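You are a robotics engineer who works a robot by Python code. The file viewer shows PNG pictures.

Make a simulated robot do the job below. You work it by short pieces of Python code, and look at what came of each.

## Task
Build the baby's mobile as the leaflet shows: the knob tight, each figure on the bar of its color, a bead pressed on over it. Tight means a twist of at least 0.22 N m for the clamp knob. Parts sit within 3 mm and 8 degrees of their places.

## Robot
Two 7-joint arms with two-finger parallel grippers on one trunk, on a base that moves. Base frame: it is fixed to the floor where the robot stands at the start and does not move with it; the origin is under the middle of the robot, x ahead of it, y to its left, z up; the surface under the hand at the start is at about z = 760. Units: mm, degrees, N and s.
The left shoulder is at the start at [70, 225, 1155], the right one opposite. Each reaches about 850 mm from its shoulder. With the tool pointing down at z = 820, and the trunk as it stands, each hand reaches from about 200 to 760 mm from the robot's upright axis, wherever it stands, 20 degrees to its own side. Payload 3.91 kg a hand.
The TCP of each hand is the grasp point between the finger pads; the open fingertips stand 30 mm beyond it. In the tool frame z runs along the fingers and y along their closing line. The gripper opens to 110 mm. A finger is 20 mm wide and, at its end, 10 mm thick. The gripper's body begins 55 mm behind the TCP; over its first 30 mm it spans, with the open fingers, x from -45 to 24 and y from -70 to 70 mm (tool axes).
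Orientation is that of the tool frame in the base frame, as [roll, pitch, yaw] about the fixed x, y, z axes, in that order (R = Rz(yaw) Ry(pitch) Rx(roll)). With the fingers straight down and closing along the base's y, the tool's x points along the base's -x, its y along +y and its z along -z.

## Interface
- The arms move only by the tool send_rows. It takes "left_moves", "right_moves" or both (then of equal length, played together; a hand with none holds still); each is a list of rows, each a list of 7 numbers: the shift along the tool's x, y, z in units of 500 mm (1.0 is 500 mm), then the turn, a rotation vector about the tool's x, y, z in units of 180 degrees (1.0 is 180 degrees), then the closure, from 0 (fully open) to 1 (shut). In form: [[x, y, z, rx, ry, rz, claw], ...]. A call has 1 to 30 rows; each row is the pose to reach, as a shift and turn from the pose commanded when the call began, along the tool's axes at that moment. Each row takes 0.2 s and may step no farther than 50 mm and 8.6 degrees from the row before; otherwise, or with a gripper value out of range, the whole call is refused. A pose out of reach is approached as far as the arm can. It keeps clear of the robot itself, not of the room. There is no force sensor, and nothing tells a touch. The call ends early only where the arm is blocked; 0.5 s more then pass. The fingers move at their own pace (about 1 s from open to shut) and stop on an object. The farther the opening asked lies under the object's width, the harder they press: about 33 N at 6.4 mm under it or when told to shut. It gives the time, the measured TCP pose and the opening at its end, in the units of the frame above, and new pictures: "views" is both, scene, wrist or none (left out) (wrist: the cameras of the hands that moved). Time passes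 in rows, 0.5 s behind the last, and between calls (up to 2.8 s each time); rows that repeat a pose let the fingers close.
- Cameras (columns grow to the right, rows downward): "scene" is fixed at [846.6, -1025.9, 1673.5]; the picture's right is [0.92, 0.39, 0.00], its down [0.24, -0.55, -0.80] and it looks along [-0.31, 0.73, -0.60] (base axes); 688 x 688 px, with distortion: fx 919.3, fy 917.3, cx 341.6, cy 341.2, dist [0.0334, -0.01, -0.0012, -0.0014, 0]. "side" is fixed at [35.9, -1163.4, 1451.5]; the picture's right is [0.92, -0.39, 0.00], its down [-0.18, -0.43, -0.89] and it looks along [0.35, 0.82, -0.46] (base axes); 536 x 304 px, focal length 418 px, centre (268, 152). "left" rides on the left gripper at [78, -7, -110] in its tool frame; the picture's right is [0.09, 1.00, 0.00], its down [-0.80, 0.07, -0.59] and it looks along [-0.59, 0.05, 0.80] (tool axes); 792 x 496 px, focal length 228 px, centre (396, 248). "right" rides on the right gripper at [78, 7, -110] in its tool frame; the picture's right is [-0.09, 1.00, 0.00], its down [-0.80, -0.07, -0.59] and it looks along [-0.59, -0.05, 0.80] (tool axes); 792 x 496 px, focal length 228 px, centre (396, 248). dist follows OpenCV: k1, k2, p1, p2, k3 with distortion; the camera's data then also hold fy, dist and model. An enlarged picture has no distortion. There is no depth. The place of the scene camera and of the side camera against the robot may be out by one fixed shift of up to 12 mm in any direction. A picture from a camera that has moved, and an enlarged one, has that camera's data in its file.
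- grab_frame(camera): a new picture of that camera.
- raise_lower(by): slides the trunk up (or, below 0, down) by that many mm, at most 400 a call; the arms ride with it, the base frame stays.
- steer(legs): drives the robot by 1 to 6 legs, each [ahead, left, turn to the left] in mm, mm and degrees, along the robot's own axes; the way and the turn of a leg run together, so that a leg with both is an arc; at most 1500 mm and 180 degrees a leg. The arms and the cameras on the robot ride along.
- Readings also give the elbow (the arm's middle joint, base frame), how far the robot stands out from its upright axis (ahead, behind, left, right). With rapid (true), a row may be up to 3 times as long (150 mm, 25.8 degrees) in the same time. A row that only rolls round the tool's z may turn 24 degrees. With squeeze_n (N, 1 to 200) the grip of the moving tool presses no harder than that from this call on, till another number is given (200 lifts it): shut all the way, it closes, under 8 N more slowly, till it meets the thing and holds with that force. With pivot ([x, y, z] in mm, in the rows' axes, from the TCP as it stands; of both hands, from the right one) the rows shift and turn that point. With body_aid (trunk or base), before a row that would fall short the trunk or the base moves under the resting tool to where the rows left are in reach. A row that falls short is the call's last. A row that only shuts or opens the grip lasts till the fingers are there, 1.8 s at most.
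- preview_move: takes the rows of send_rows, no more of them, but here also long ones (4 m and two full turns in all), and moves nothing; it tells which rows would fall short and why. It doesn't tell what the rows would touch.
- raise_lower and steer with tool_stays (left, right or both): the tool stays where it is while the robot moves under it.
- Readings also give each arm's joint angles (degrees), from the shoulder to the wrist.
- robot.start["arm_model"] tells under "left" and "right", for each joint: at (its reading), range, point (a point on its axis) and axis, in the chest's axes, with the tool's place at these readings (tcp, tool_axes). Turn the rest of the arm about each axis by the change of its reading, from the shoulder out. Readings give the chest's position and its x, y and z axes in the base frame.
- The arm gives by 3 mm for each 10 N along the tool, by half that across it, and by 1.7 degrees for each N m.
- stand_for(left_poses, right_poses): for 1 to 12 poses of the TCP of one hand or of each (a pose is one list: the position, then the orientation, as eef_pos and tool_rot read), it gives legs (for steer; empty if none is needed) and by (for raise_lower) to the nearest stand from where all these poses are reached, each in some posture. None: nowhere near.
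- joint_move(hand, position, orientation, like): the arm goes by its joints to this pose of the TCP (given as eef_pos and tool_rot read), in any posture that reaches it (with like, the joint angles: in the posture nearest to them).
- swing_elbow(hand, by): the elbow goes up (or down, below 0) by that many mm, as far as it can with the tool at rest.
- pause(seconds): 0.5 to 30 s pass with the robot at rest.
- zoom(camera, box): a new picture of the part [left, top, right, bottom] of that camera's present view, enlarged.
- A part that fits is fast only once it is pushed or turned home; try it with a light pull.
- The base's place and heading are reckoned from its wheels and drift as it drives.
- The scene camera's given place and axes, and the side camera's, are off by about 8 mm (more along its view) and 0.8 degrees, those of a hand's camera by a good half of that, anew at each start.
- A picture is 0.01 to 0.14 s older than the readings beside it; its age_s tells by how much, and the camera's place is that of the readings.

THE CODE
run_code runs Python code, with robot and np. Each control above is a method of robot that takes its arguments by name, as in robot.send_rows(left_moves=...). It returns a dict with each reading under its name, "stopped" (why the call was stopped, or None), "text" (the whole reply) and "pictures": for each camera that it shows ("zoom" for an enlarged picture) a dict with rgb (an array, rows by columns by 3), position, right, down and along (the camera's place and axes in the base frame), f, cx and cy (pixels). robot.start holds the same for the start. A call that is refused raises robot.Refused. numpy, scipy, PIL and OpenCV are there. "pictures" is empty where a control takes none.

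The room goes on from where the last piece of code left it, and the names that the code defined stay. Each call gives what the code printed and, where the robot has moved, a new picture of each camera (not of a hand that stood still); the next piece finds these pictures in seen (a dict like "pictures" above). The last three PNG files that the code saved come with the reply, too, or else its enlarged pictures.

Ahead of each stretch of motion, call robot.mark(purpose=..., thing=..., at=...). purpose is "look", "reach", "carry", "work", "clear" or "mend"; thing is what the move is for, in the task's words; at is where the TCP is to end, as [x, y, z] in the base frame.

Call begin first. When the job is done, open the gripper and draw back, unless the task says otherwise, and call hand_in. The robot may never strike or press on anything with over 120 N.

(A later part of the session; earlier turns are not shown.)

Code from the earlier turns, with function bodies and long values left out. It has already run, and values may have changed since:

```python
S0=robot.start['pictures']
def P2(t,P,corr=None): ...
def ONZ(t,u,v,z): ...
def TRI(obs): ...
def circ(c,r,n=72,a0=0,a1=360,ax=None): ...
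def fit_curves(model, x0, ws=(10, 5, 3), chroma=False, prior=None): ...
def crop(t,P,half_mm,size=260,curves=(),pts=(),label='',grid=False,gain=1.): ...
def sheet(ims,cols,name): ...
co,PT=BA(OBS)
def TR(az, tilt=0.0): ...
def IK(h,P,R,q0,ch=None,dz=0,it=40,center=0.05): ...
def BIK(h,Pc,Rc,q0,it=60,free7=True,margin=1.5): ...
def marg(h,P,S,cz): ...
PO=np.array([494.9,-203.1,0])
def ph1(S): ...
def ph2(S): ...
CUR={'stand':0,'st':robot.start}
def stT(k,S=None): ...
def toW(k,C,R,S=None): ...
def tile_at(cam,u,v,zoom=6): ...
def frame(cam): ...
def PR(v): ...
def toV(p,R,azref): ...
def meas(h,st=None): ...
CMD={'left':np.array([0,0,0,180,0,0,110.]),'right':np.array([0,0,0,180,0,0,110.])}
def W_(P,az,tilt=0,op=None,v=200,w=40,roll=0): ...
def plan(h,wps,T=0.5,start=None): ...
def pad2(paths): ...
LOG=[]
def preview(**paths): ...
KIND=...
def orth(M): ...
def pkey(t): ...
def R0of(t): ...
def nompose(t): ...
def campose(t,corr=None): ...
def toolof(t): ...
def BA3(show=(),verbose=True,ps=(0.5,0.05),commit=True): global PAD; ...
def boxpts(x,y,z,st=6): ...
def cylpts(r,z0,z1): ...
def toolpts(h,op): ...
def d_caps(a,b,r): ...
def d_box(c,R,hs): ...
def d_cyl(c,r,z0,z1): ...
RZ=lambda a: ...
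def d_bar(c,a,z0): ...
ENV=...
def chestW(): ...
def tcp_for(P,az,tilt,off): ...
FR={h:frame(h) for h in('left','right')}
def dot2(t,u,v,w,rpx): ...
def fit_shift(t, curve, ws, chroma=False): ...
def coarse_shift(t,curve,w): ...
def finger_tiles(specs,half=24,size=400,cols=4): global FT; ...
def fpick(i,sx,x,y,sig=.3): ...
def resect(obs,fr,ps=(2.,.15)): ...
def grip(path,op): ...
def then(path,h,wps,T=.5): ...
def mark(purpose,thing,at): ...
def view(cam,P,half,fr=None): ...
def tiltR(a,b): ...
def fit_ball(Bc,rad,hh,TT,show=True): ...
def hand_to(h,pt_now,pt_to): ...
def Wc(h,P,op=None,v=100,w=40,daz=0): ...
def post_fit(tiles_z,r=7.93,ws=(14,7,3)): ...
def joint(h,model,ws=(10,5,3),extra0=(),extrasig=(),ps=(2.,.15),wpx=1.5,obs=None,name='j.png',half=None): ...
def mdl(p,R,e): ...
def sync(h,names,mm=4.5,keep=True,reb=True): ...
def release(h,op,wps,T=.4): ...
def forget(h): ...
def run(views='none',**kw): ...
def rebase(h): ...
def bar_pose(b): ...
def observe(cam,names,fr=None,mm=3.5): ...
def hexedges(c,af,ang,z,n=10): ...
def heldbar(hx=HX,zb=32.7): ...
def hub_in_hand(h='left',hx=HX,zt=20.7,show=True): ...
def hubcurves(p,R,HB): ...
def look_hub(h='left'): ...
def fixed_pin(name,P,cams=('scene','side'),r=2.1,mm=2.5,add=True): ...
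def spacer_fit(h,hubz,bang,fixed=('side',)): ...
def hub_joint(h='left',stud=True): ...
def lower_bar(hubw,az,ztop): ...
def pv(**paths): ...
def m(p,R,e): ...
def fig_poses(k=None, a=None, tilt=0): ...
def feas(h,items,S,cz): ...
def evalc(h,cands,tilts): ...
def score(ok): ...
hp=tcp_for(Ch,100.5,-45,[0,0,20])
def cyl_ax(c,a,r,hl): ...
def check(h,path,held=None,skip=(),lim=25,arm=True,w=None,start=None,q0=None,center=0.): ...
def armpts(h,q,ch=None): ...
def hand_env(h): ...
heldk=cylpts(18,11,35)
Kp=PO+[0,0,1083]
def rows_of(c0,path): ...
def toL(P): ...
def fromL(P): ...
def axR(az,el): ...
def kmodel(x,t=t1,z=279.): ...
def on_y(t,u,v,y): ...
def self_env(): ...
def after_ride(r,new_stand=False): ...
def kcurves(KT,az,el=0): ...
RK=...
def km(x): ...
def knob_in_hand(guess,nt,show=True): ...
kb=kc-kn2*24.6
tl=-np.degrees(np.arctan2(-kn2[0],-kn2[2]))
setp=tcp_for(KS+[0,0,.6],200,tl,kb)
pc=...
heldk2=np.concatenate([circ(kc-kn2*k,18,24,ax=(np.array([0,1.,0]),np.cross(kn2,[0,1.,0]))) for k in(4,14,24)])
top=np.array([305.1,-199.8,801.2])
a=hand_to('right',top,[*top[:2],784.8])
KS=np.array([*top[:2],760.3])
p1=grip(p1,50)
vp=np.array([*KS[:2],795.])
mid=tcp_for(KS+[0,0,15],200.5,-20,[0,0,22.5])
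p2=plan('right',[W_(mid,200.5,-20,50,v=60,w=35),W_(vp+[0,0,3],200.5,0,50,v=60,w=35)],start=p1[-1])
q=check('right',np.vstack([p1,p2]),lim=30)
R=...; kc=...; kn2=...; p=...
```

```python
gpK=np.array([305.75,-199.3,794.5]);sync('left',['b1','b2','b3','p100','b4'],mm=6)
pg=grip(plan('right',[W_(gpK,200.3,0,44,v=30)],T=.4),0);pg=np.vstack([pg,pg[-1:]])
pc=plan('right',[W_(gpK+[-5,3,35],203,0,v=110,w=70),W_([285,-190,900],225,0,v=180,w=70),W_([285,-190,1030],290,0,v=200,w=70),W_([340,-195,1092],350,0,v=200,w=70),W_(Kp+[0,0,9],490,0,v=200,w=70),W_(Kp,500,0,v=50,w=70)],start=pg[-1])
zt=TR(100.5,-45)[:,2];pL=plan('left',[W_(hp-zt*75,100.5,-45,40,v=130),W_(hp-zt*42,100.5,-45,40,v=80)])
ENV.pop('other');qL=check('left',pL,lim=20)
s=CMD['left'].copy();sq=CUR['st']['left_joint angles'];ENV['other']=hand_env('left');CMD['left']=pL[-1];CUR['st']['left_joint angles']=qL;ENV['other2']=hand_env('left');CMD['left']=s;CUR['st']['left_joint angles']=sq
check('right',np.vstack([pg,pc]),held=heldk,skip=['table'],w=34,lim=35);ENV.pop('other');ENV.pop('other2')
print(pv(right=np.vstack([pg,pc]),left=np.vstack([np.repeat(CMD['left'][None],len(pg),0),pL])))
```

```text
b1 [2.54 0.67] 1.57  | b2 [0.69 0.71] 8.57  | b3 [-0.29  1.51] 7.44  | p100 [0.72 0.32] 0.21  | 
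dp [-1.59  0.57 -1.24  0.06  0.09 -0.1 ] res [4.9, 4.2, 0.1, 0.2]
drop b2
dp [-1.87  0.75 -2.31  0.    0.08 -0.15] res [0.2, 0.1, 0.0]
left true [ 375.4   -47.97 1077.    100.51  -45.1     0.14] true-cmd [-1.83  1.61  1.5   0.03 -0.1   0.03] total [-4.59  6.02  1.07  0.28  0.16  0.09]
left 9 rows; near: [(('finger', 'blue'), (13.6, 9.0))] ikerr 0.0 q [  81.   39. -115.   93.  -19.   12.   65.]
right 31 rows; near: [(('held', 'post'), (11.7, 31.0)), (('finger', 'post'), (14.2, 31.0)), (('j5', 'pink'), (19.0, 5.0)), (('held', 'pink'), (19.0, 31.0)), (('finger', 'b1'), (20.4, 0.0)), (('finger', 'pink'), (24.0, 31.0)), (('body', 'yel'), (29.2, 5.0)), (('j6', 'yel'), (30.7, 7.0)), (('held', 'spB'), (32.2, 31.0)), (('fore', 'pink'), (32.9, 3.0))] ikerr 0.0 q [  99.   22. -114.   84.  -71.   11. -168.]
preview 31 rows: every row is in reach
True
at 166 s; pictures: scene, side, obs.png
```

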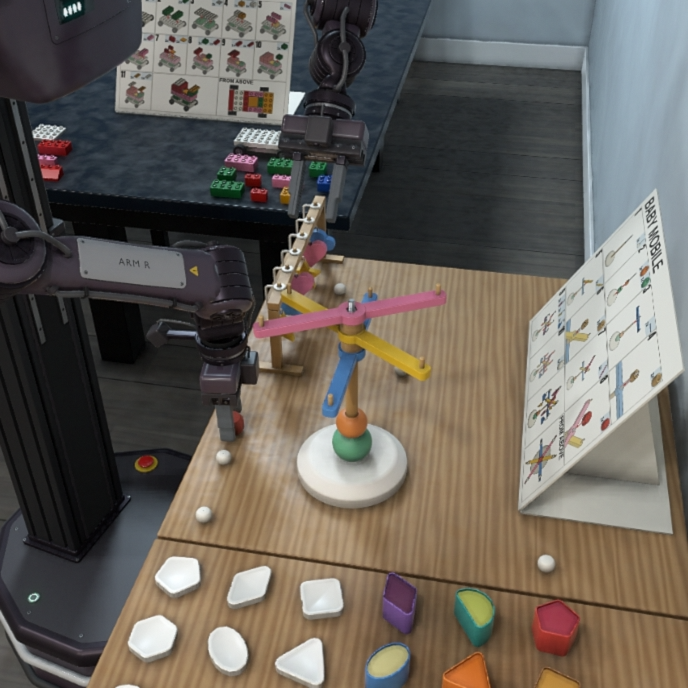

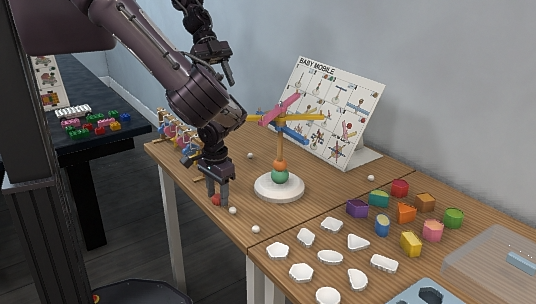

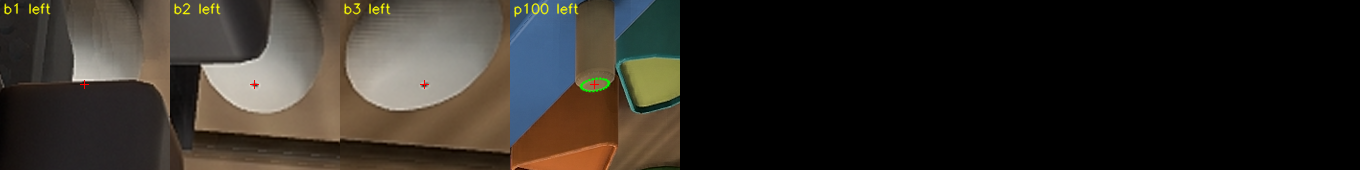

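```python
forget('left')
pc=plan('right',[W_(gpK+[-5,3,35],203,0,v=110,w=70),W_([285,-190,900],225,0,v=180,w=70),W_([285,-190,1030],290,0,v=200,w=70),W_([340,-195,1092],350,0,v=200,w=70),W_(Kp+[0,0,9],482,0,v=200,w=70),W_(Kp,490,0,v=50,w=70)],start=pg[-1])
mark('reach','knob',gpK);ok=run(right=pg)
if ok and 31<CUR['st']['right_opening']<35:
    mark('carry','knob',Kp-[0,0,10]);run(right=pc,left=pL,rapid=True)
    sync('left',['b1','b2','b3','p100'],mm=5)
    sync('right',['b1','b2','b3'],mm=6)
    kc,kn2=knob_in_hand(np.array([0,0,10.3]),np.array([0,0,-1.]),show=False);p,R=toolof(FR['right']);top=p+R@kc;print(top)
    sheet([crop(view(c,top-[0,0,16],34),top-[0,0,16],32,560,curves=[circ(top,RK,36),circ(top-[0,0,21.5],17.6,36),circ(PT['stud'],2.9,12),circ(PO+[0,0,1027.7],16.95,36)],label=c,gain=1.2) for c in('right','scene','side')],3,'s.png')
```

```text
right t 167.5 meas [ 305.36 -198.85  793.31  199.98    0.3     0.2 ] err [-0.39  0.45 -1.19 -0.32  0.3   0.2 ] op 34.0 q [37.2, 29.1, -86.4, 82.2, -55.1, -40.1, 108.5] cz 1397.1
left t 173.8 meas [ 471.72  -71.01 1008.    100.49  -45.      0.21] err [ 1.22 -0.98 -1.54 -0.01  0.    0.21] op 40.0 q [81.0, 39.8, -115.5, 94.2, -18.8, 11.2, 64.6] cz 1394.3
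right t 173.8 meas [ 492.68 -203.72 1083.19  489.98    0.3    -0.4 ] err [-2.57 -0.12  0.19 -0.02  0.3  -0.4 ] op 0.0 q [110.7, 17.8, -129.6, 89.8, -56.4, 19.6, -148.8] cz 1394.3
b1 [0.03 3.46] 1.79  | b2 [ 0.02 -0.36] 8.79  | b3 [-1.81  0.34] 7.31  | p100 [ 0.4  -0.71] 0.49  | 
dp [-0.65  1.39 -0.91  0.23  0.08  0.2 ] res [13.7, 11.3, 0.4, 0.8]
drop b2
dp [-0.52  2.14 -0.24  0.5  -0.01  0.43] res [0.3, 0.1, 0.4]
left true [ 472.23  -71.93 1008.3    99.77  -44.52   -0.52] true-cmd [ 1.73 -1.9  -1.24 -0.73  0.48 -0.52] total [-2.86  4.12 -0.17 -0.45  0.64 -0.42]
b1 [-0.44  3.45] 9.99  | b2 [-0.82  0.32] 7.27  | b3 [-1.5   0.75] 4.13  | 
dp [ 1.23 -0.33 -1.38  0.06 -0.02  0.05] res [10.1, 7.0, 0.4]
drop b1
dp [ 0.74 -0.27 -0.49  0.02  0.06 -0.07] res [0.1, 0.1]
right true [ 493.4  -203.7  1082.93  490.21    0.2    -0.33] true-cmd [-1.85 -0.1  -0.07  0.21  0.2  -0.33] total [-1.56  7.95  4.15  0.7  -0.24 -0.13]
knob top in tool [-1.    2.11  8.15] axis [ 0.013 -0.018 -1.   ] [-0.8 -1. ] 0.62
[ 495.67338431 -203.04296911 1074.78614608]
at 174 s; pictures: scene, right, left, side, obs.png, s.png
```

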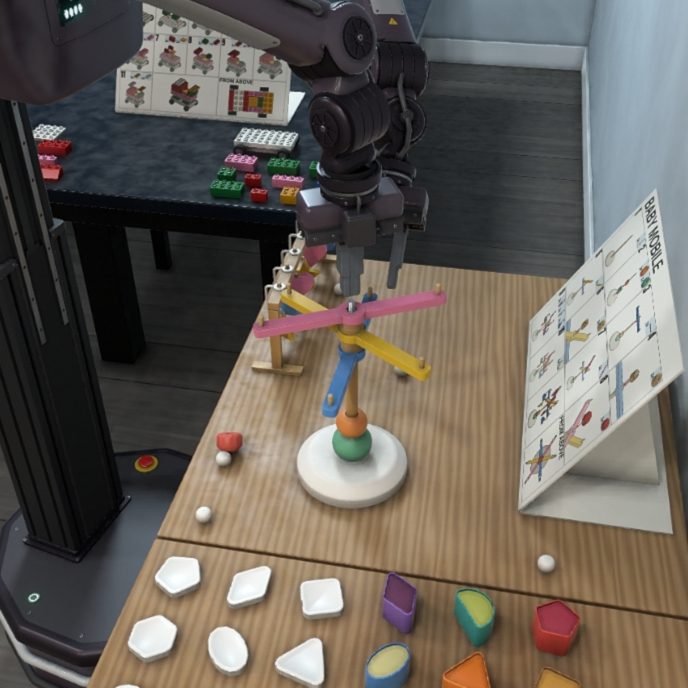

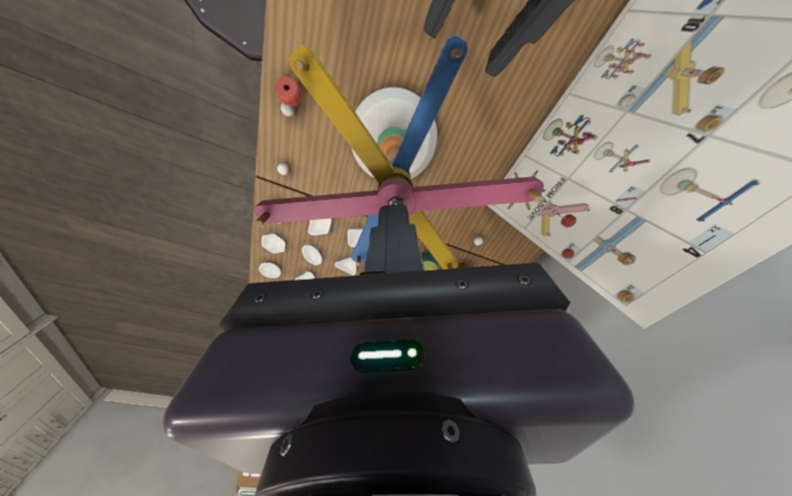

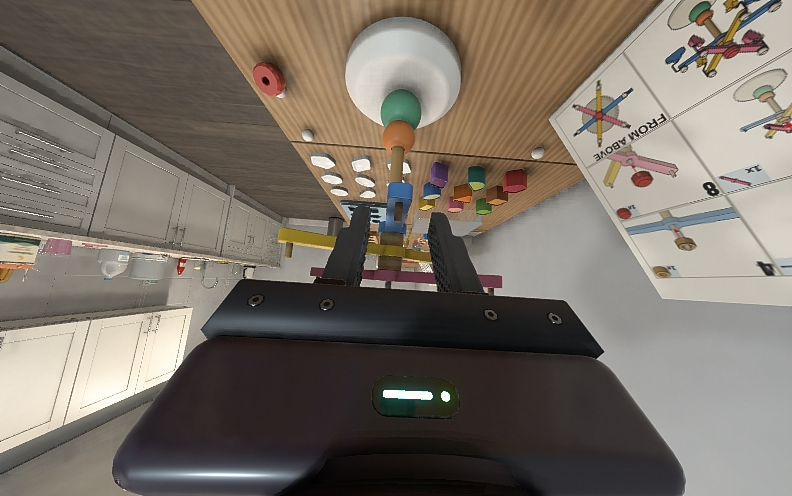

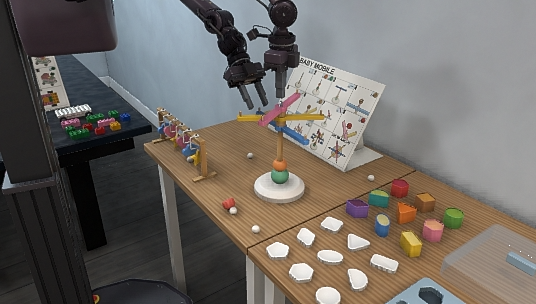

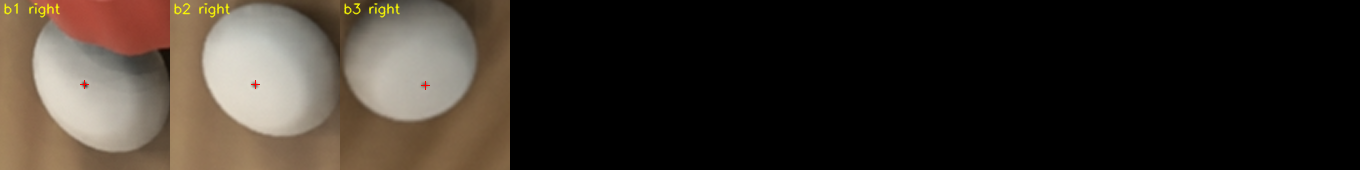

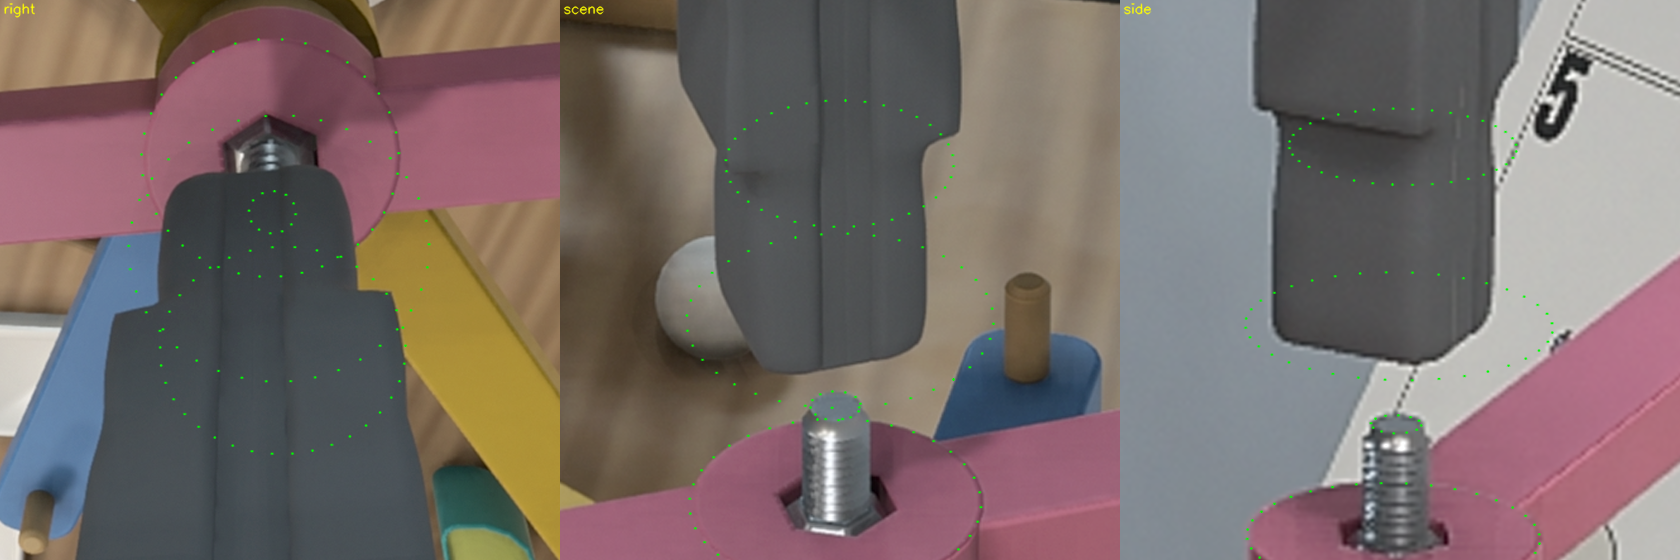

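```python
import inspect
forget('left');forget('right')
G=np.array([320,-240,775.])
ims=[]
for c in ('scene','side','left','right'):
    if c in('left','right'): FR[c]=frame(c)
    t=view(c,G,50);ims.append(crop(t,G,50,520,label=c,gain=1.3))
sheet(ims,2,'s.png')
```

```text
at 174 s; pictures: s.png
```

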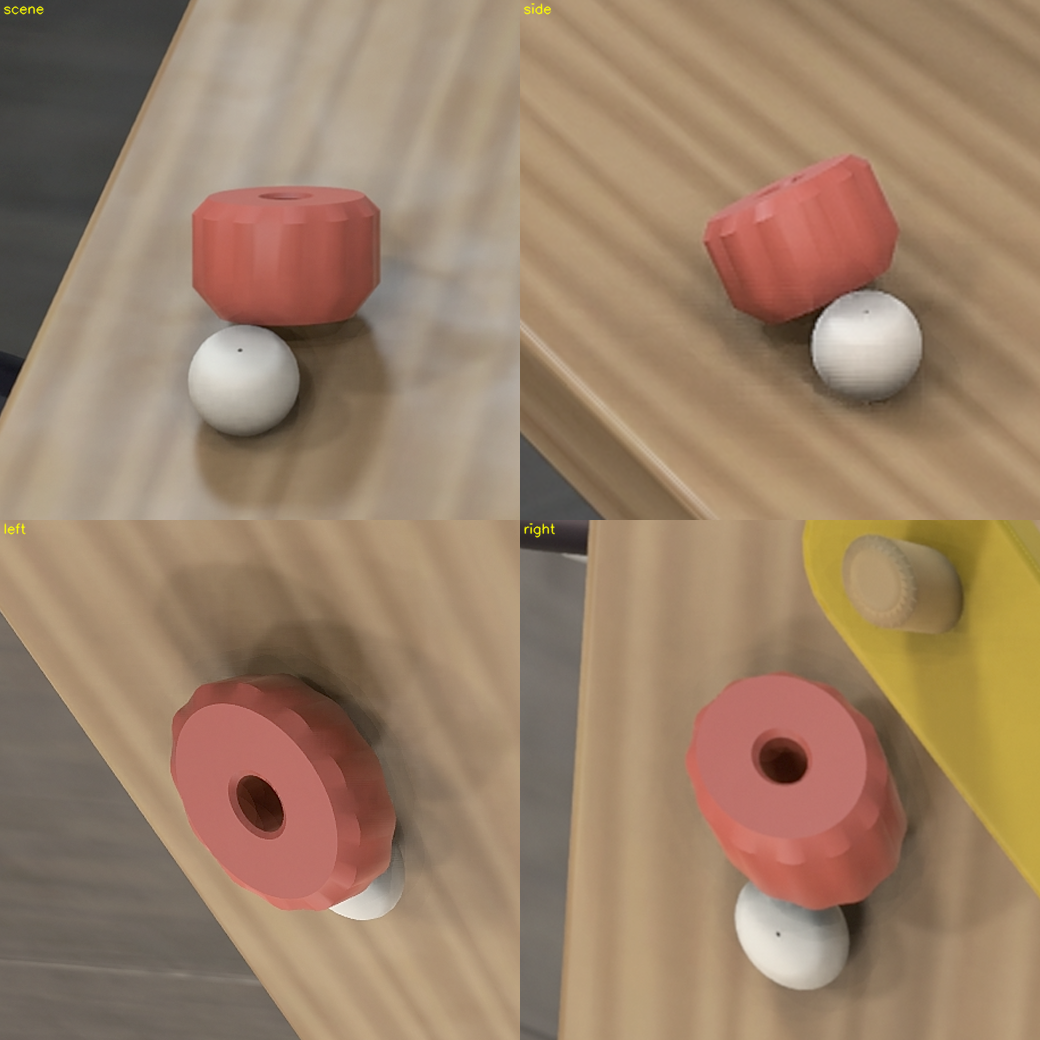

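```python
print({k:np.round(v,1) for k,v in PT.items() if k in('b1','b2','b3','b4','p100','p280','stud')})
o=sync('left',['b2','b3','b4','b5','b6','p100','p280','rp1','rp2'],5);import shutil;shutil.copy('obs.png','obsL.png')
o=sync('right',['b2','b3','b4','b5','b6','p100','p280','rp1','rp2'],5)
for r,c,s in LOG[-7:]:
    print(r['clock'],r['right_opening'],c['right'][0].round(1),r['right_joint angles'],r['left_opening'],c['left'][0].round(1),r['text'][:100])
ims=[]
for h in('right','left'):
    p,R=toolof(FR[h])
    for c in ('scene','side'):
        G=p+R@[0,0,5];ims.append(crop(view(c,G,55),G,55,500,label=c+' '+h,gain=1.8))
sheet(ims,2,'s.png')
```

```text
{'b1': array([ 328.1, -261.7,  776.2]), 'b2': array([ 355.8, -362.7,  776.2]), 'b3': array([ 778.8, -268.1,  776.2]), 'b4': array([486.1,  12.3, 776.3]), 'stud': array([ 495.3, -203.6, 1041.5]), 'p100': array([475.2, -95.9, 985.9]), 'p280': array([ 515.3, -311.3,  985.7])}
b2 [ 0.02 -0.36] 8.86  | b3 [-1.81  0.34] 7.31  | p100 [ 0.4  -0.71] 0.52  | 
dp [-0.89  0.94 -1.35  0.03  0.18 -0.03] res [0.0, 0.1, 0.1]
left true [ 472.02  -70.87 1008.38  100.45  -45.      0.04] true-cmd [-0.21  1.06  0.08  0.68 -0.48  0.55] total [-3.07  5.18 -0.09  0.23  0.15  0.13]
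b2 [-0.82  0.32] 7.33  | b3 [-1.51  0.75] 4.11  | p100 [-3.93  3.49] 0.37  | p280 [-1.99  1.05] 0.43  | 
dp [ 5.02 -3.35 -2.34 -0.39 -0.35 -0.22] res [2.0, 3.4, 1.2, 4.6]
drop p280
dp [ 5.81 -4.6  -1.74 -0.54 -0.46 -0.28] res [0.6, 0.8, 0.5]
right true [ 494.74 -198.91 1082.17  490.07   -0.31    0.26] true-cmd [ 1.34  4.79 -0.76 -0.14 -0.51  0.59] total [-0.22 12.74  3.39  0.56 -0.75  0.46]
138.1 51.6 [  54.7 -251.6  745.2  157.    50.     0.    52. ] [23.0, 36.3, -107.7, 76.2, -46.4, 5.3, 145.1] 40.0 [ 466.9  -50.6 1074.3  100.5  -45.     0.    40. ] clock: 138.1
left_eef_pos: [466.5, -49.7, 1075.9]
left_tool_rot: [-179.9, 45.0, 100.4]
left_opening:
149.2 33.7 [ -76.3 -236.1  294.8  156.3   50.     0.     0. ] [14.9, 22.9, -108.5, 53.4, -41.7, 10.9, 139.9] 40.0 [ 375.8  -50.5 1076.5  100.5  -45.     0.2   40. ] clock: 149.2
left_eef_pos: [376.4, -48.8, 1075.1]
left_tool_rot: [-179.9, 45.0, 100.5]
left_opening:
151.7 33.7 [ -37.3 -252.1  370.2  156.3   50.     0.     0. ] [22.6, 38.2, -105.9, 79.7, -47.7, 3.3, 146.1] 40.0 [ 375.8  -50.5 1076.5  100.5  -45.     0.2   40. ] clock: 151.7
left_eef_pos: [376.4, -49.0, 1075.1]
left_tool_rot: [-179.9, 45.0, 100.5]
left_opening:
162.1 33.7 [ 289.7 -208.3  807.2  200.   -40.2    0.     0. ] [37.2, 38.7, -123.8, 95.1, 38.5, -42.2, 68.6] 40.0 [ 377.2  -49.6 1075.5  100.5  -45.     0.1   40. ] clock: 162.1
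left_eef_pos: [376.6, -50.4, 1076.0]
left_tool_rot: [-179.8, 45.0, 100.5]
left_opening:
165.8 50.0 [ 305.1 -199.8  798.   200.5    0.     0.    50. ] [37.4, 29.8, -86.3, 83.6, -55.6, -40.4, 109.1] 40.0 [ 377.2  -49.6 1075.5  100.5  -45.     0.1   40. ] clock: 165.8
left_eef_pos: [376.6, -50.0, 1076.1]
left_tool_rot: [-179.9, 45.0, 100.5]
left_opening:
167.5 34.0 [ 305.8 -199.3  794.5  200.3   -0.     0.     0. ] [37.2, 29.1, -86.4, 82.2, -55.1, -40.1, 108.5] 40.0 [ 375.4  -48.  1077.   100.5  -45.1    0.1   40. ] clock: 167.5
left_eef_pos: [376.5, -50.2, 1076.2]
left_tool_rot: [-179.9, 45.0, 100.5]
left_opening:
173.8 0.0 [ 495.2 -203.6 1083.   490.     0.     0.     0. ] [110.7, 17.8, -129.6, 89.8, -56.4, 19.6, -148.8] 40.0 [ 470.5  -70.  1009.5  100.5  -45.     0.    40. ] clock: 173.8
left_eef_pos: [472.1, -72.0, 1008.0]
left_tool_rot: [-179.8, 45.0, 100.5]
left_opening:
at 174 s; pictures: obsL.png, obs.png, s.png
```

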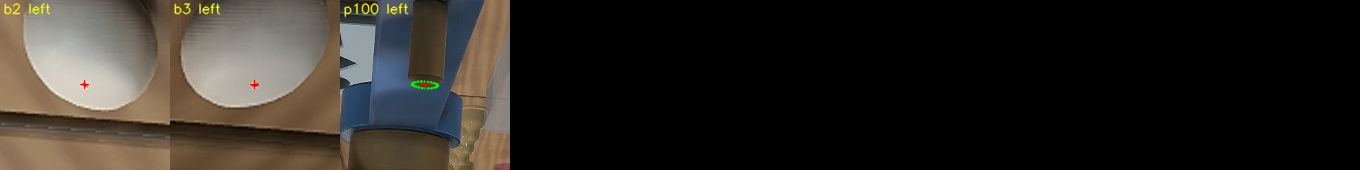

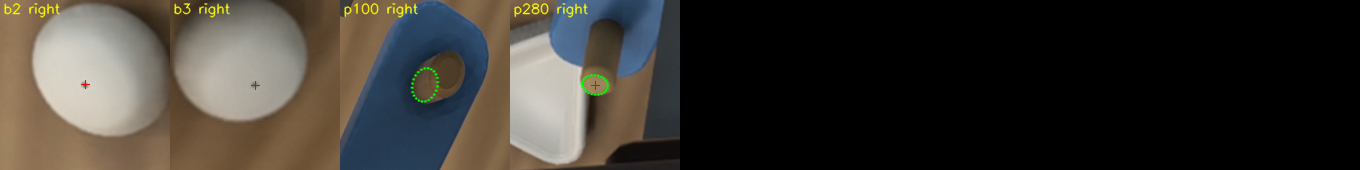

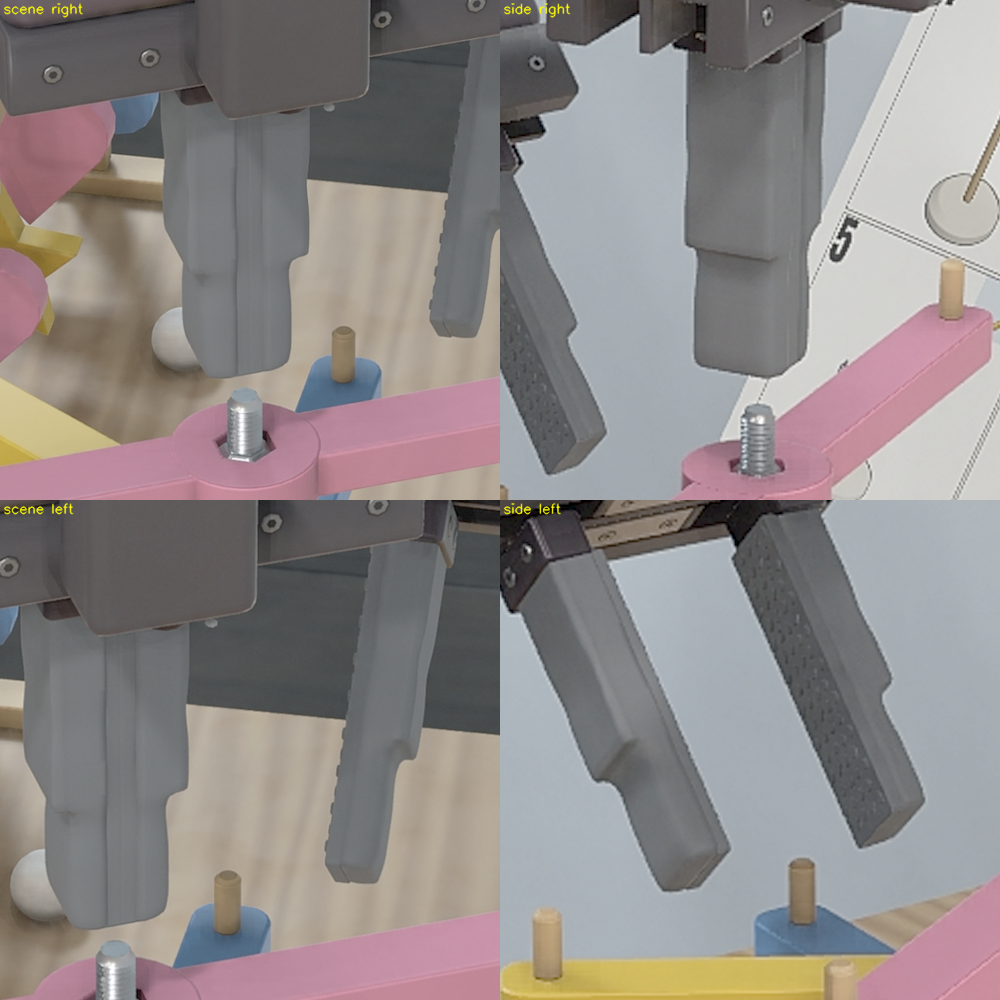

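```python
forget('right')
o=sync('right',['b2','b3','p280'],4)
o=sync('right',['p100'],2.5,reb=False);forget('right')
```

```text
b2 [-0.82  0.32] 7.31  | b3 [-1.5   0.75] 4.1  | p280 [-1.93  1.07] 0.41  | 
dp [ 2.47 -1.92 -0.75 -0.18 -0.12 -0.14] res [0.5, 0.3, 1.0]
right true [ 493.85 -202.05 1082.45  490.16    0.01   -0.12] true-cmd [-0.89 -3.14  0.29  0.09  0.33 -0.39] total [-1.1   9.6   3.67  0.66 -0.43  0.07]
p100 [-2.11  1.7 ] 0.35  | 
dp [ 3.26 -1.44 -2.1   0.04  0.03  0.02] res [0.1]
at 174 s; pictures: obs.png
```

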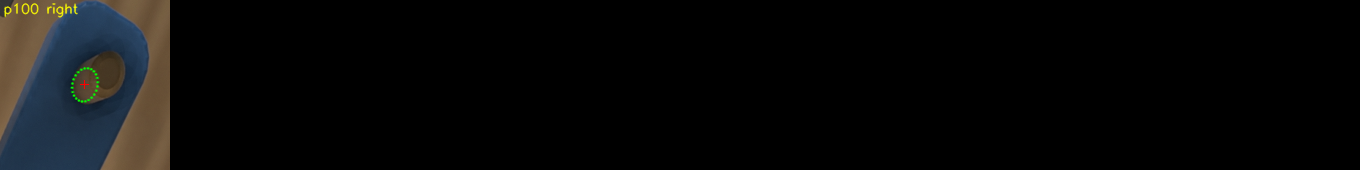

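```python
o=sync('right',['b2','b3','p280'],4)
G=np.array([320,-240,778.])
TS={c:view(c,G,36) for c in('scene','side','left','right')}
# rough: hole centre pixels from the earlier crops
def px_from_crop(c,x,y,half=50,size=520,G0=np.array([320,-240,775.])):
    t=TS[c];C,R=campose(t);dist=(G0-C)@R[:,2];u,v=P2(t,G0)[0];hp=half*t['f']/dist;s=size/(2*hp);return t,u-hp+x/s,v-hp+y/s
Hc,e=TRI([px_from_crop('scene',288,196),px_from_crop('side',782-520,180),px_from_crop('right',781-520,757-520)]);print(Hc,e)
Hc2,e=TRI([px_from_crop('scene',288,196),px_from_crop('side',782-520,180),px_from_crop('left',257,803-520)]);print(Hc2,e)
Bd,e=TRI([px_from_crop('scene',240,350),px_from_crop('side',866-520,312),px_from_crop('right',778-520,934-520)]);print(Bd,e)
def mk(x):
    m,e1,e2=axR(x[3],x[4]);out=[]
    for c in('scene','left','right','side'):
        out+=[(TS[c],circ(x[:3],x[5],80,ax=(e1,e2)))]
        if c in('left','right'): out+=[(TS[c],circ(x[:3],x[6],40,ax=(e1,e2)))]
    return out
x,e,_=fit_curves(mk,[*Hc,125,58,14.8,5.2],ws=(14,8,4,3),prior=[5,5,5,20,20,1,1]);print(x.round(2),e)
m,e1,e2=axR(x[3],x[4]);KB=x[:3].copy();KM=m.copy()
sheet([crop(TS[c],G,32,520,curves=[circ(KB,x[5],50,ax=(e1,e2)),circ(KB,x[6],30,ax=(e1,e2)),circ(KB-m*3,18,50,ax=(e1,e2)),circ(KB-m*19,18,50,ax=(e1,e2)),circ(KB-m*24,12.9,50,ax=(e1,e2))],label=c,gain=1.3) for c in TS],2,'s.png')
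```

```text
b2 [-0.82  0.32] 7.33  | b3 [-1.51  0.75] 4.02  | p280 [-1.96  1.06] 0.39  | 
dp [ 2.52 -1.91 -0.76 -0.18 -0.12 -0.14] res [0.5, 0.3, 1.0]
right true [ 493.88 -202.03 1082.46  490.16    0.01   -0.12] true-cmd [ 0.03  0.02  0.01 -0.    0.    0.  ] total [-1.07  9.62  3.68  0.65 -0.43  0.08]
[ 323.27119393 -233.24445671  787.94701669] [0.6, 0.4, 0.4]
[ 323.38021043 -232.16840608  786.91846691] [0.6, 0.6, 0.3]
[ 329.0834913  -264.52617356  776.63220432] [0.4, 0.1, 0.3]
[ 322.66 -232.91  786.7   112.63   54.     14.99    4.95] 0.29055436763566833
at 174 s; pictures: obs.png, s.png
```

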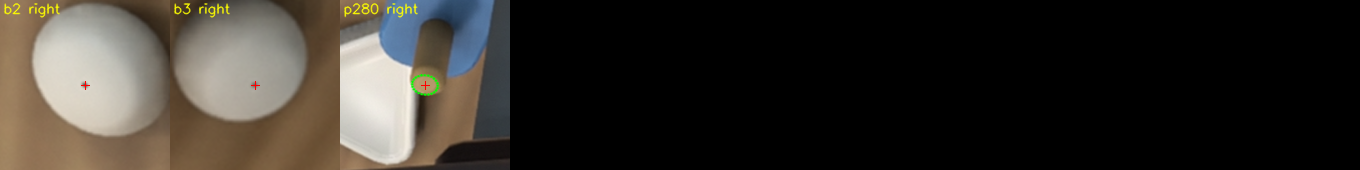

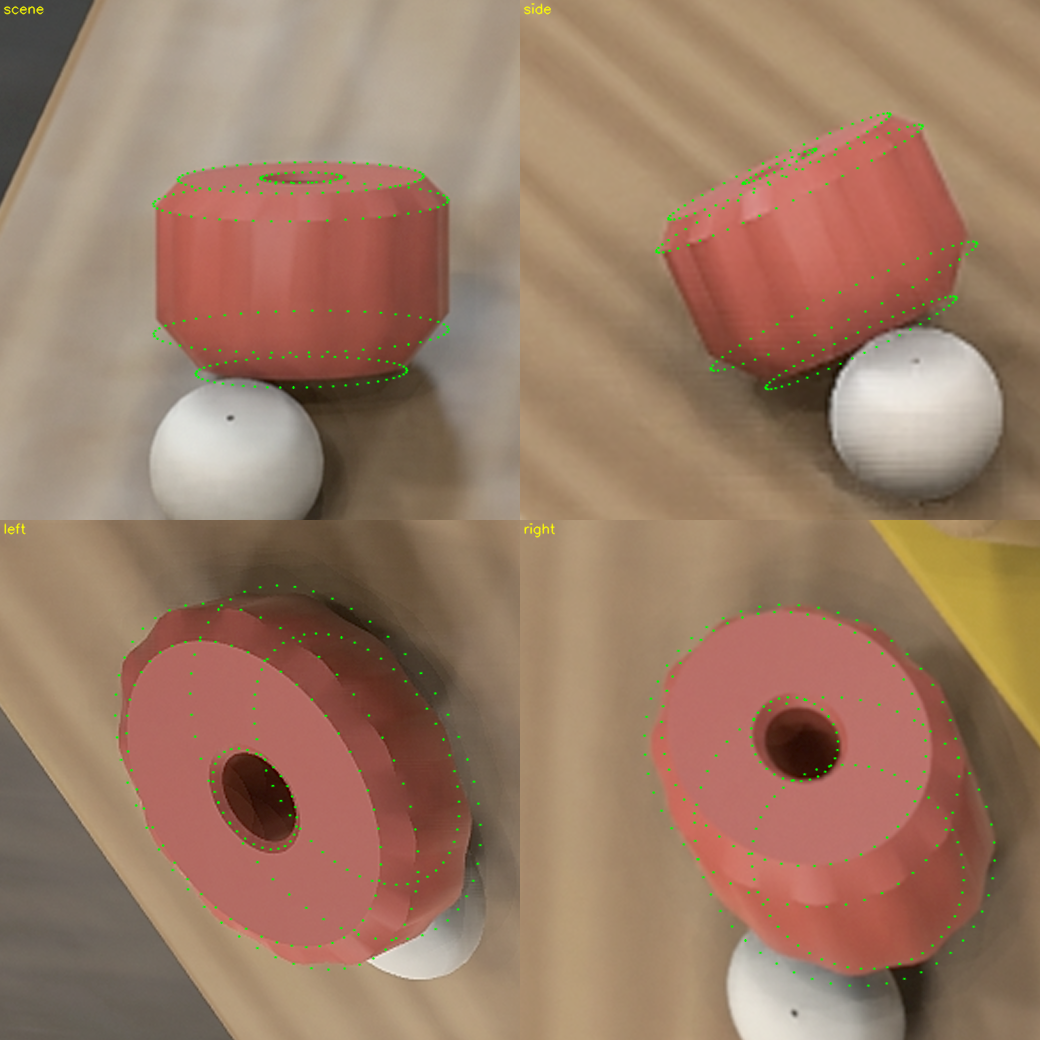

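```python
PT['b1']=Bd.copy()
print(CUR['st']['left_joint angles'],CUR['st']['right_joint angles'],CUR['st']['chest position'])
print([j['range'] for j in robot.start['arm_model']['left']['joints']] if 'joints' in robot.start['arm_model']['left'] else robot.start['arm_model']['left'])
```

```text
[81.0, 39.8, -115.5, 94.2, -18.8, 11.2, 64.6] [110.7, 17.8, -129.6, 89.8, -56.4, 19.6, -148.8] [-23.9, -100.0, 1394.3]
{'at': [122.9, 25.39, -107.93, 96.78, -83.73, 28.72, 158.29], 'range': [[-66.0, 170.0], [-23.0, 147.0], [-147.0, 147.0], [2.0, 144.0], [-84.0, 84.0], [-115.0, 115.0], [-172.0, 172.0]], 'point': [[65.5, 155.8, 0.3], [65.5, 225.8, 0.3], [133.6, 264.4, 44.7], [302.7, 337.3, 147.6], [437.8, 86.1, 131.0], [471.7, 99.4, 65.5], [472.1, 99.3, 10.5]], 'axis': [[0.0, -1.0, 0.0007], [-0.5464, 0.0006, 0.8375], [-0.7566, -0.4291, -0.4934], [0.4093, 0.2776, -0.8691], [-0.8115, -0.3247, -0.4859], [-0.3698, 0.9291, -0.0032], [-0.0069, 0.0007, 1.0]], 'slides': [False, False, False, False, False, False, False], 'tcp': [473.0, 99.3, -124.5], 'tool_axes': [[-1.0, 0.0001, -0.0069], [0.0001, 1.0, -0.0007], [0.0069, -0.0007, -1.0]]}
at 174 s; pictures: none, as the robot has not moved
```

```python
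from scipy.optimize import brentq
KC=KB-KM*10.3;print(KC)
ENV['b1']=(lambda c:(lambda Q:np.linalg.norm(Q-c,axis=1)-10.7))(PT['b1']-[0,0,7.8])
def clear_of(h,v,q0,op=None,skip=(),center=.05):
    R=PR(v);ch=chestW();q,e=IK(h,v[:3],R,q0,ch=ch,it=60,center=center)
    d={n:P@R.T+v[:3] for n,P in toolpts(h,round(v[6] if op is None else op)).items()};d.update(armpts(h,q,ch)[0]);best=[]
    for n,P in d.items():
        c0=P.mean(0);rad=np.linalg.norm(P-c0,axis=1).max()
        for en,f in ENV.items():
            if en in skip or f(c0[None])[0]-rad>40: continue
            best.append((round(float(f(P).min()),0),n,en))
    return q,e,sorted(best),d
def pickpose(az,tilt,zk=16,op=50):
    ro=brentq(lambda r:PR([0,0,0,az,tilt,r])[:,1]@KM,-60,60);R=PR([0,0,0,az,tilt,ro]);return np.array([*(KC-R[:,2]*zk),az,tilt,ro,op])
qL=CUR['st']['left_joint angles'];qR=CUR['st']['right_joint angles']
for az in (85,100,112.6,125,140):
    for tl in (-20,-10,0,10,20):
        v=pickpose(az,tl);q,e,b,d=clear_of('left',v,qL)
        print(az,tl,'roll',v[5].round(0),'alpha',np.degrees(np.arccos(-PR(v)[:,2]@KM)).round(0),q.round(0),round(e,1),[x for x in b if x[1]!='finger'][:4],[x for x in b if x[1]=='finger'][:2])
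```

```text
[ 324.98829864 -238.49926646  778.36515343]
85 -20 roll -16.0 alpha 12.0 [ 32.   6. -91.  67. -19. -38.  20.] 0.0 [(16.0, 'cam', 'leg0'), (16.0, 'cam', 'rail'), (51.0, 'cam', 'figs'), (59.0, 'body', 'yel')] [(-7.0, 'finger', 'table'), (16.0, 'finger', 'b1')]
85 -10 roll -17.0 alpha 22.0 [ 34.  -0. -92.  63. -25. -48.  23.] 0.0 [(40.0, 'cam', 'rail'), (41.0, 'cam', 'leg0'), (66.0, 'body', 'yel'), (67.0, 'body', 'table')] [(-7.0, 'finger', 'table'), (16.0, 'finger', 'b1')]
85 0 roll -19.0 alpha 31.0 [ 33.  -7. -92.  56. -28. -58.  22.] 0.0 [(71.0, 'body', 'b1'), (71.0, 'body', 'table'), (84.0, 'body', 'yel'), (93.0, 'body', 'base')] [(-6.0, 'finger', 'table'), (16.0, 'finger', 'b1')]
85 10 roll -21.0 alpha 41.0 [ 30. -14. -91.  48. -21. -68.  11.] 0.0 [(67.0, 'body', 'b1'), (70.0, 'body', 'table'), (95.0, 'body', 'b2'), (101.0, 'body', 'base')] [(-9.0, 'finger', 'table'), (16.0, 'finger', 'b1')]
85 20 roll -25.0 alpha 50.0 [ 26. -21. -94.  37.  -2. -74.  -7.] 0.0 [(60.0, 'body', 'table'), (63.0, 'body', 'b1'), (84.0, 'body', 'b2'), (111.0, 'body', 'legFR')] [(-11.0, 'finger', 'table'), (15.0, 'finger', 'b1')]
100 -20 roll -8.0 alpha 15.0 [ 34.   3. -89.  64. -27. -38.  38.] 0.0 [(27.0, 'cam', 'leg0'), (27.0, 'cam', 'rail'), (42.0, 'j6', 'yel'), (46.0, 'body', 'yel')] [(-2.0, 'finger', 'table'), (15.0, 'finger', 'b1')]
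100 -10 roll -8.0 alpha 25.0 [ 35.  -4. -87.  57. -37. -47.  41.] 0.0 [(27.0, 'j5', 'yel'), (42.0, 'j6', 'yel'), (48.0, 'body', 'yel'), (48.0, 'cam', 'rail')] [(-2.0, 'finger', 'table'), (16.0, 'finger', 'b1')]
100 0 roll -9.0 alpha 35.0 [ 32. -13. -81.  46. -41. -57.  35.] 0.0 [(19.0, 'j5', 'yel'), (44.0, 'fore', 'yel'), (63.0, 'body', 'yel'), (64.0, 'body', 'pink')] [(-1.0, 'finger', 'table'), (18.0, 'finger', 'b1')]
100 10 roll -10.0 alpha 45.0 [ 25. -20. -71.  38. -19. -72.   6.] 0.0 [(60.0, 'body', 'pink'), (65.0, 'body', 'b1'), (75.0, 'body', 'table'), (83.0, 'body', 'base')] [(-3.0, 'finger', 'table'), (19.0, 'finger', 'b1')]
100 20 roll -13.0 alpha 55.0 [ 21. -23. -72.  36.   8. -83. -18.] 30.4 [(60.0, 'body', 'b1'), (63.0, 'body', 'table'), (74.0, 'body', 'b2'), (74.0, 'body', 'pink')] [(-5.0, 'finger', 'table'), (20.0, 'finger', 'b1')]
112.6 -20 roll -0.0 alpha 16.0 [ 34.   2. -88.  62. -32. -36.  51.] 0.0 [(30.0, 'j6', 'yel'), (34.0, 'body', 'yel'), (37.0, 'cam', 'leg0'), (38.0, 'cam', 'rail')] [(2.0, 'finger', 'table'), (11.0, 'finger', 'b1')]
112.6 -10 roll -0.0 alpha 26.0 [ 36.  -6. -84.  52. -44. -41.  54.] 0.0 [(7.0, 'j5', 'yel'), (26.0, 'j6', 'yel'), (27.0, 'body', 'yel'), (52.0, 'cam', 'rail')] [(3.0, 'finger', 'table'), (12.0, 'finger', 'b1')]
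112.6 0 roll -0.0 alpha 36.0 [ 33. -16. -70.  37. -47. -54.  43.] 0.0 [(-4.0, 'j5', 'yel'), (28.0, 'fore', 'yel'), (32.0, 'body', 'pink'), (36.0, 'body', 'yel')] [(4.0, 'finger', 'table'), (14.0, 'finger', 'b1')]
112.6 10 roll -0.0 alpha 46.0 [ 28. -23. -54.  29. -30. -72.  17.] 12.7 [(8.0, 'body', 'pink'), (13.0, 'j6', 'pink'), (15.0, 'j5', 'yel'), (33.0, 'fore', 'yel')] [(3.0, 'finger', 'table'), (15.0, 'finger', 'b1')]
112.6 20 roll -0.0 alpha 56.0 [ 22. -23. -51.  36. -14. -86.   1.] 41.4 [(10.0, 'body', 'pink'), (15.0, 'j6', 'pink'), (43.0, 'j5', 'yel'), (56.0, 'body', 'base')] [(2.0, 'finger', 'table'), (15.0, 'finger', 'b1')]
125 -20 roll 7.0 alpha 15.0 [ 34.   3. -86.  61. -34. -32.  61.] 0.0 [(25.0, 'j6', 'yel'), (26.0, 'body', 'yel'), (42.0, 'j5', 'yel'), (49.0, 'cam', 'leg0')] [(-2.0, 'finger', 'table'), (8.0, 'finger', 'b1')]
125 -10 roll 8.0 alpha 25.0 [ 38.  -6. -83.  49. -48. -33.  67.] 0.0 [(1.0, 'j5', 'yel'), (5.0, 'body', 'yel'), (10.0, 'j6', 'yel'), (55.0, 'cam', 'rail')] [(-2.0, 'finger', 'table'), (9.0, 'finger', 'b1')]
125 0 roll 9.0 alpha 35.0 [ 37. -18. -71.  29. -54. -40.  58.] 0.0 [(-3.0, 'j5', 'yel'), (5.0, 'body', 'yel'), (19.0, 'j6', 'yel'), (21.0, 'body', 'pink')] [(-1.0, 'finger', 'table'), (10.0, 'finger', 'b1')]
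125 10 roll 10.0 alpha 45.0 [ 20. -23. -33.  37. -13. -80.  -0.] 25.3 [(1.0, 'j6', 'yel'), (8.0, 'body', 'pink'), (8.0, 'j5', 'yel'), (21.0, 'body', 'yel')] [(-3.0, 'finger', 'table'), (10.0, 'finger', 'b1')]
125 20 roll 13.0 alpha 55.0 [ 29. -23. -13.  24. -49. -96.  35.] 108.1 [(-5.0, 'j6', 'yel'), (1.0, 'j5', 'yel'), (16.0, 'body', 'pink'), (16.0, 'j6', 'spA')] [(-5.0, 'finger', 'table'), (10.0, 'finger', 'b1')]
140 -20 roll 16.0 alpha 12.0 [ 33.   5. -84.  62. -32. -28.  72.] 0.0 [(27.0, 'body', 'yel'), (32.0, 'j6', 'yel'), (54.0, 'body', 'rail'), (54.0, 'j5', 'yel')] [(-7.0, 'finger', 'table'), (4.0, 'finger', 'b1')]
140 -10 roll 17.0 alpha 22.0 [ 37.  -3. -83.  51. -46. -25.  79.] 0.0 [(-3.0, 'body', 'yel'), (-2.0, 'j6', 'yel'), (13.0, 'j5', 'yel'), (51.0, 'body', 'base')] [(-7.0, 'finger', 'table'), (4.0, 'finger', 'b1')]
140 0 roll 18.0 alpha 31.0 [ 43. -15. -84.  30. -57. -17.  82.] 0.0 [(-6.0, 'body', 'yel'), (-6.0, 'j6', 'yel'), (-2.0, 'j5', 'yel'), (30.0, 'fore', 'yel')] [(-6.0, 'finger', 'table'), (5.0, 'finger', 'b1')]
140 10 roll 21.0 alpha 41.0 [  62.  -23. -147.   38.  -30.   35.  138.] 17.3 [(-6.0, 'j6', 'yel'), (-1.0, 'j5', 'yel'), (1.0, 'body', 'yel'), (9.0, 'body', 'pink')] [(-9.0, 'finger', 'table'), (5.0, 'finger', 'b1')]
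140 20 roll 25.0 alpha 50.0 [  60.  -23. -147.   34.  -33.   45.  138.] 38.6 [(-6.0, 'j6', 'yel'), (-4.0, 'body', 'blue'), (-4.0, 'body', 'post'), (-3.0, 'body', 'yel')] [(-11.0, 'finger', 'table'), (5.0, 'finger', 'b1')]
at 174 s; pictures: none, as the robot has not moved
```

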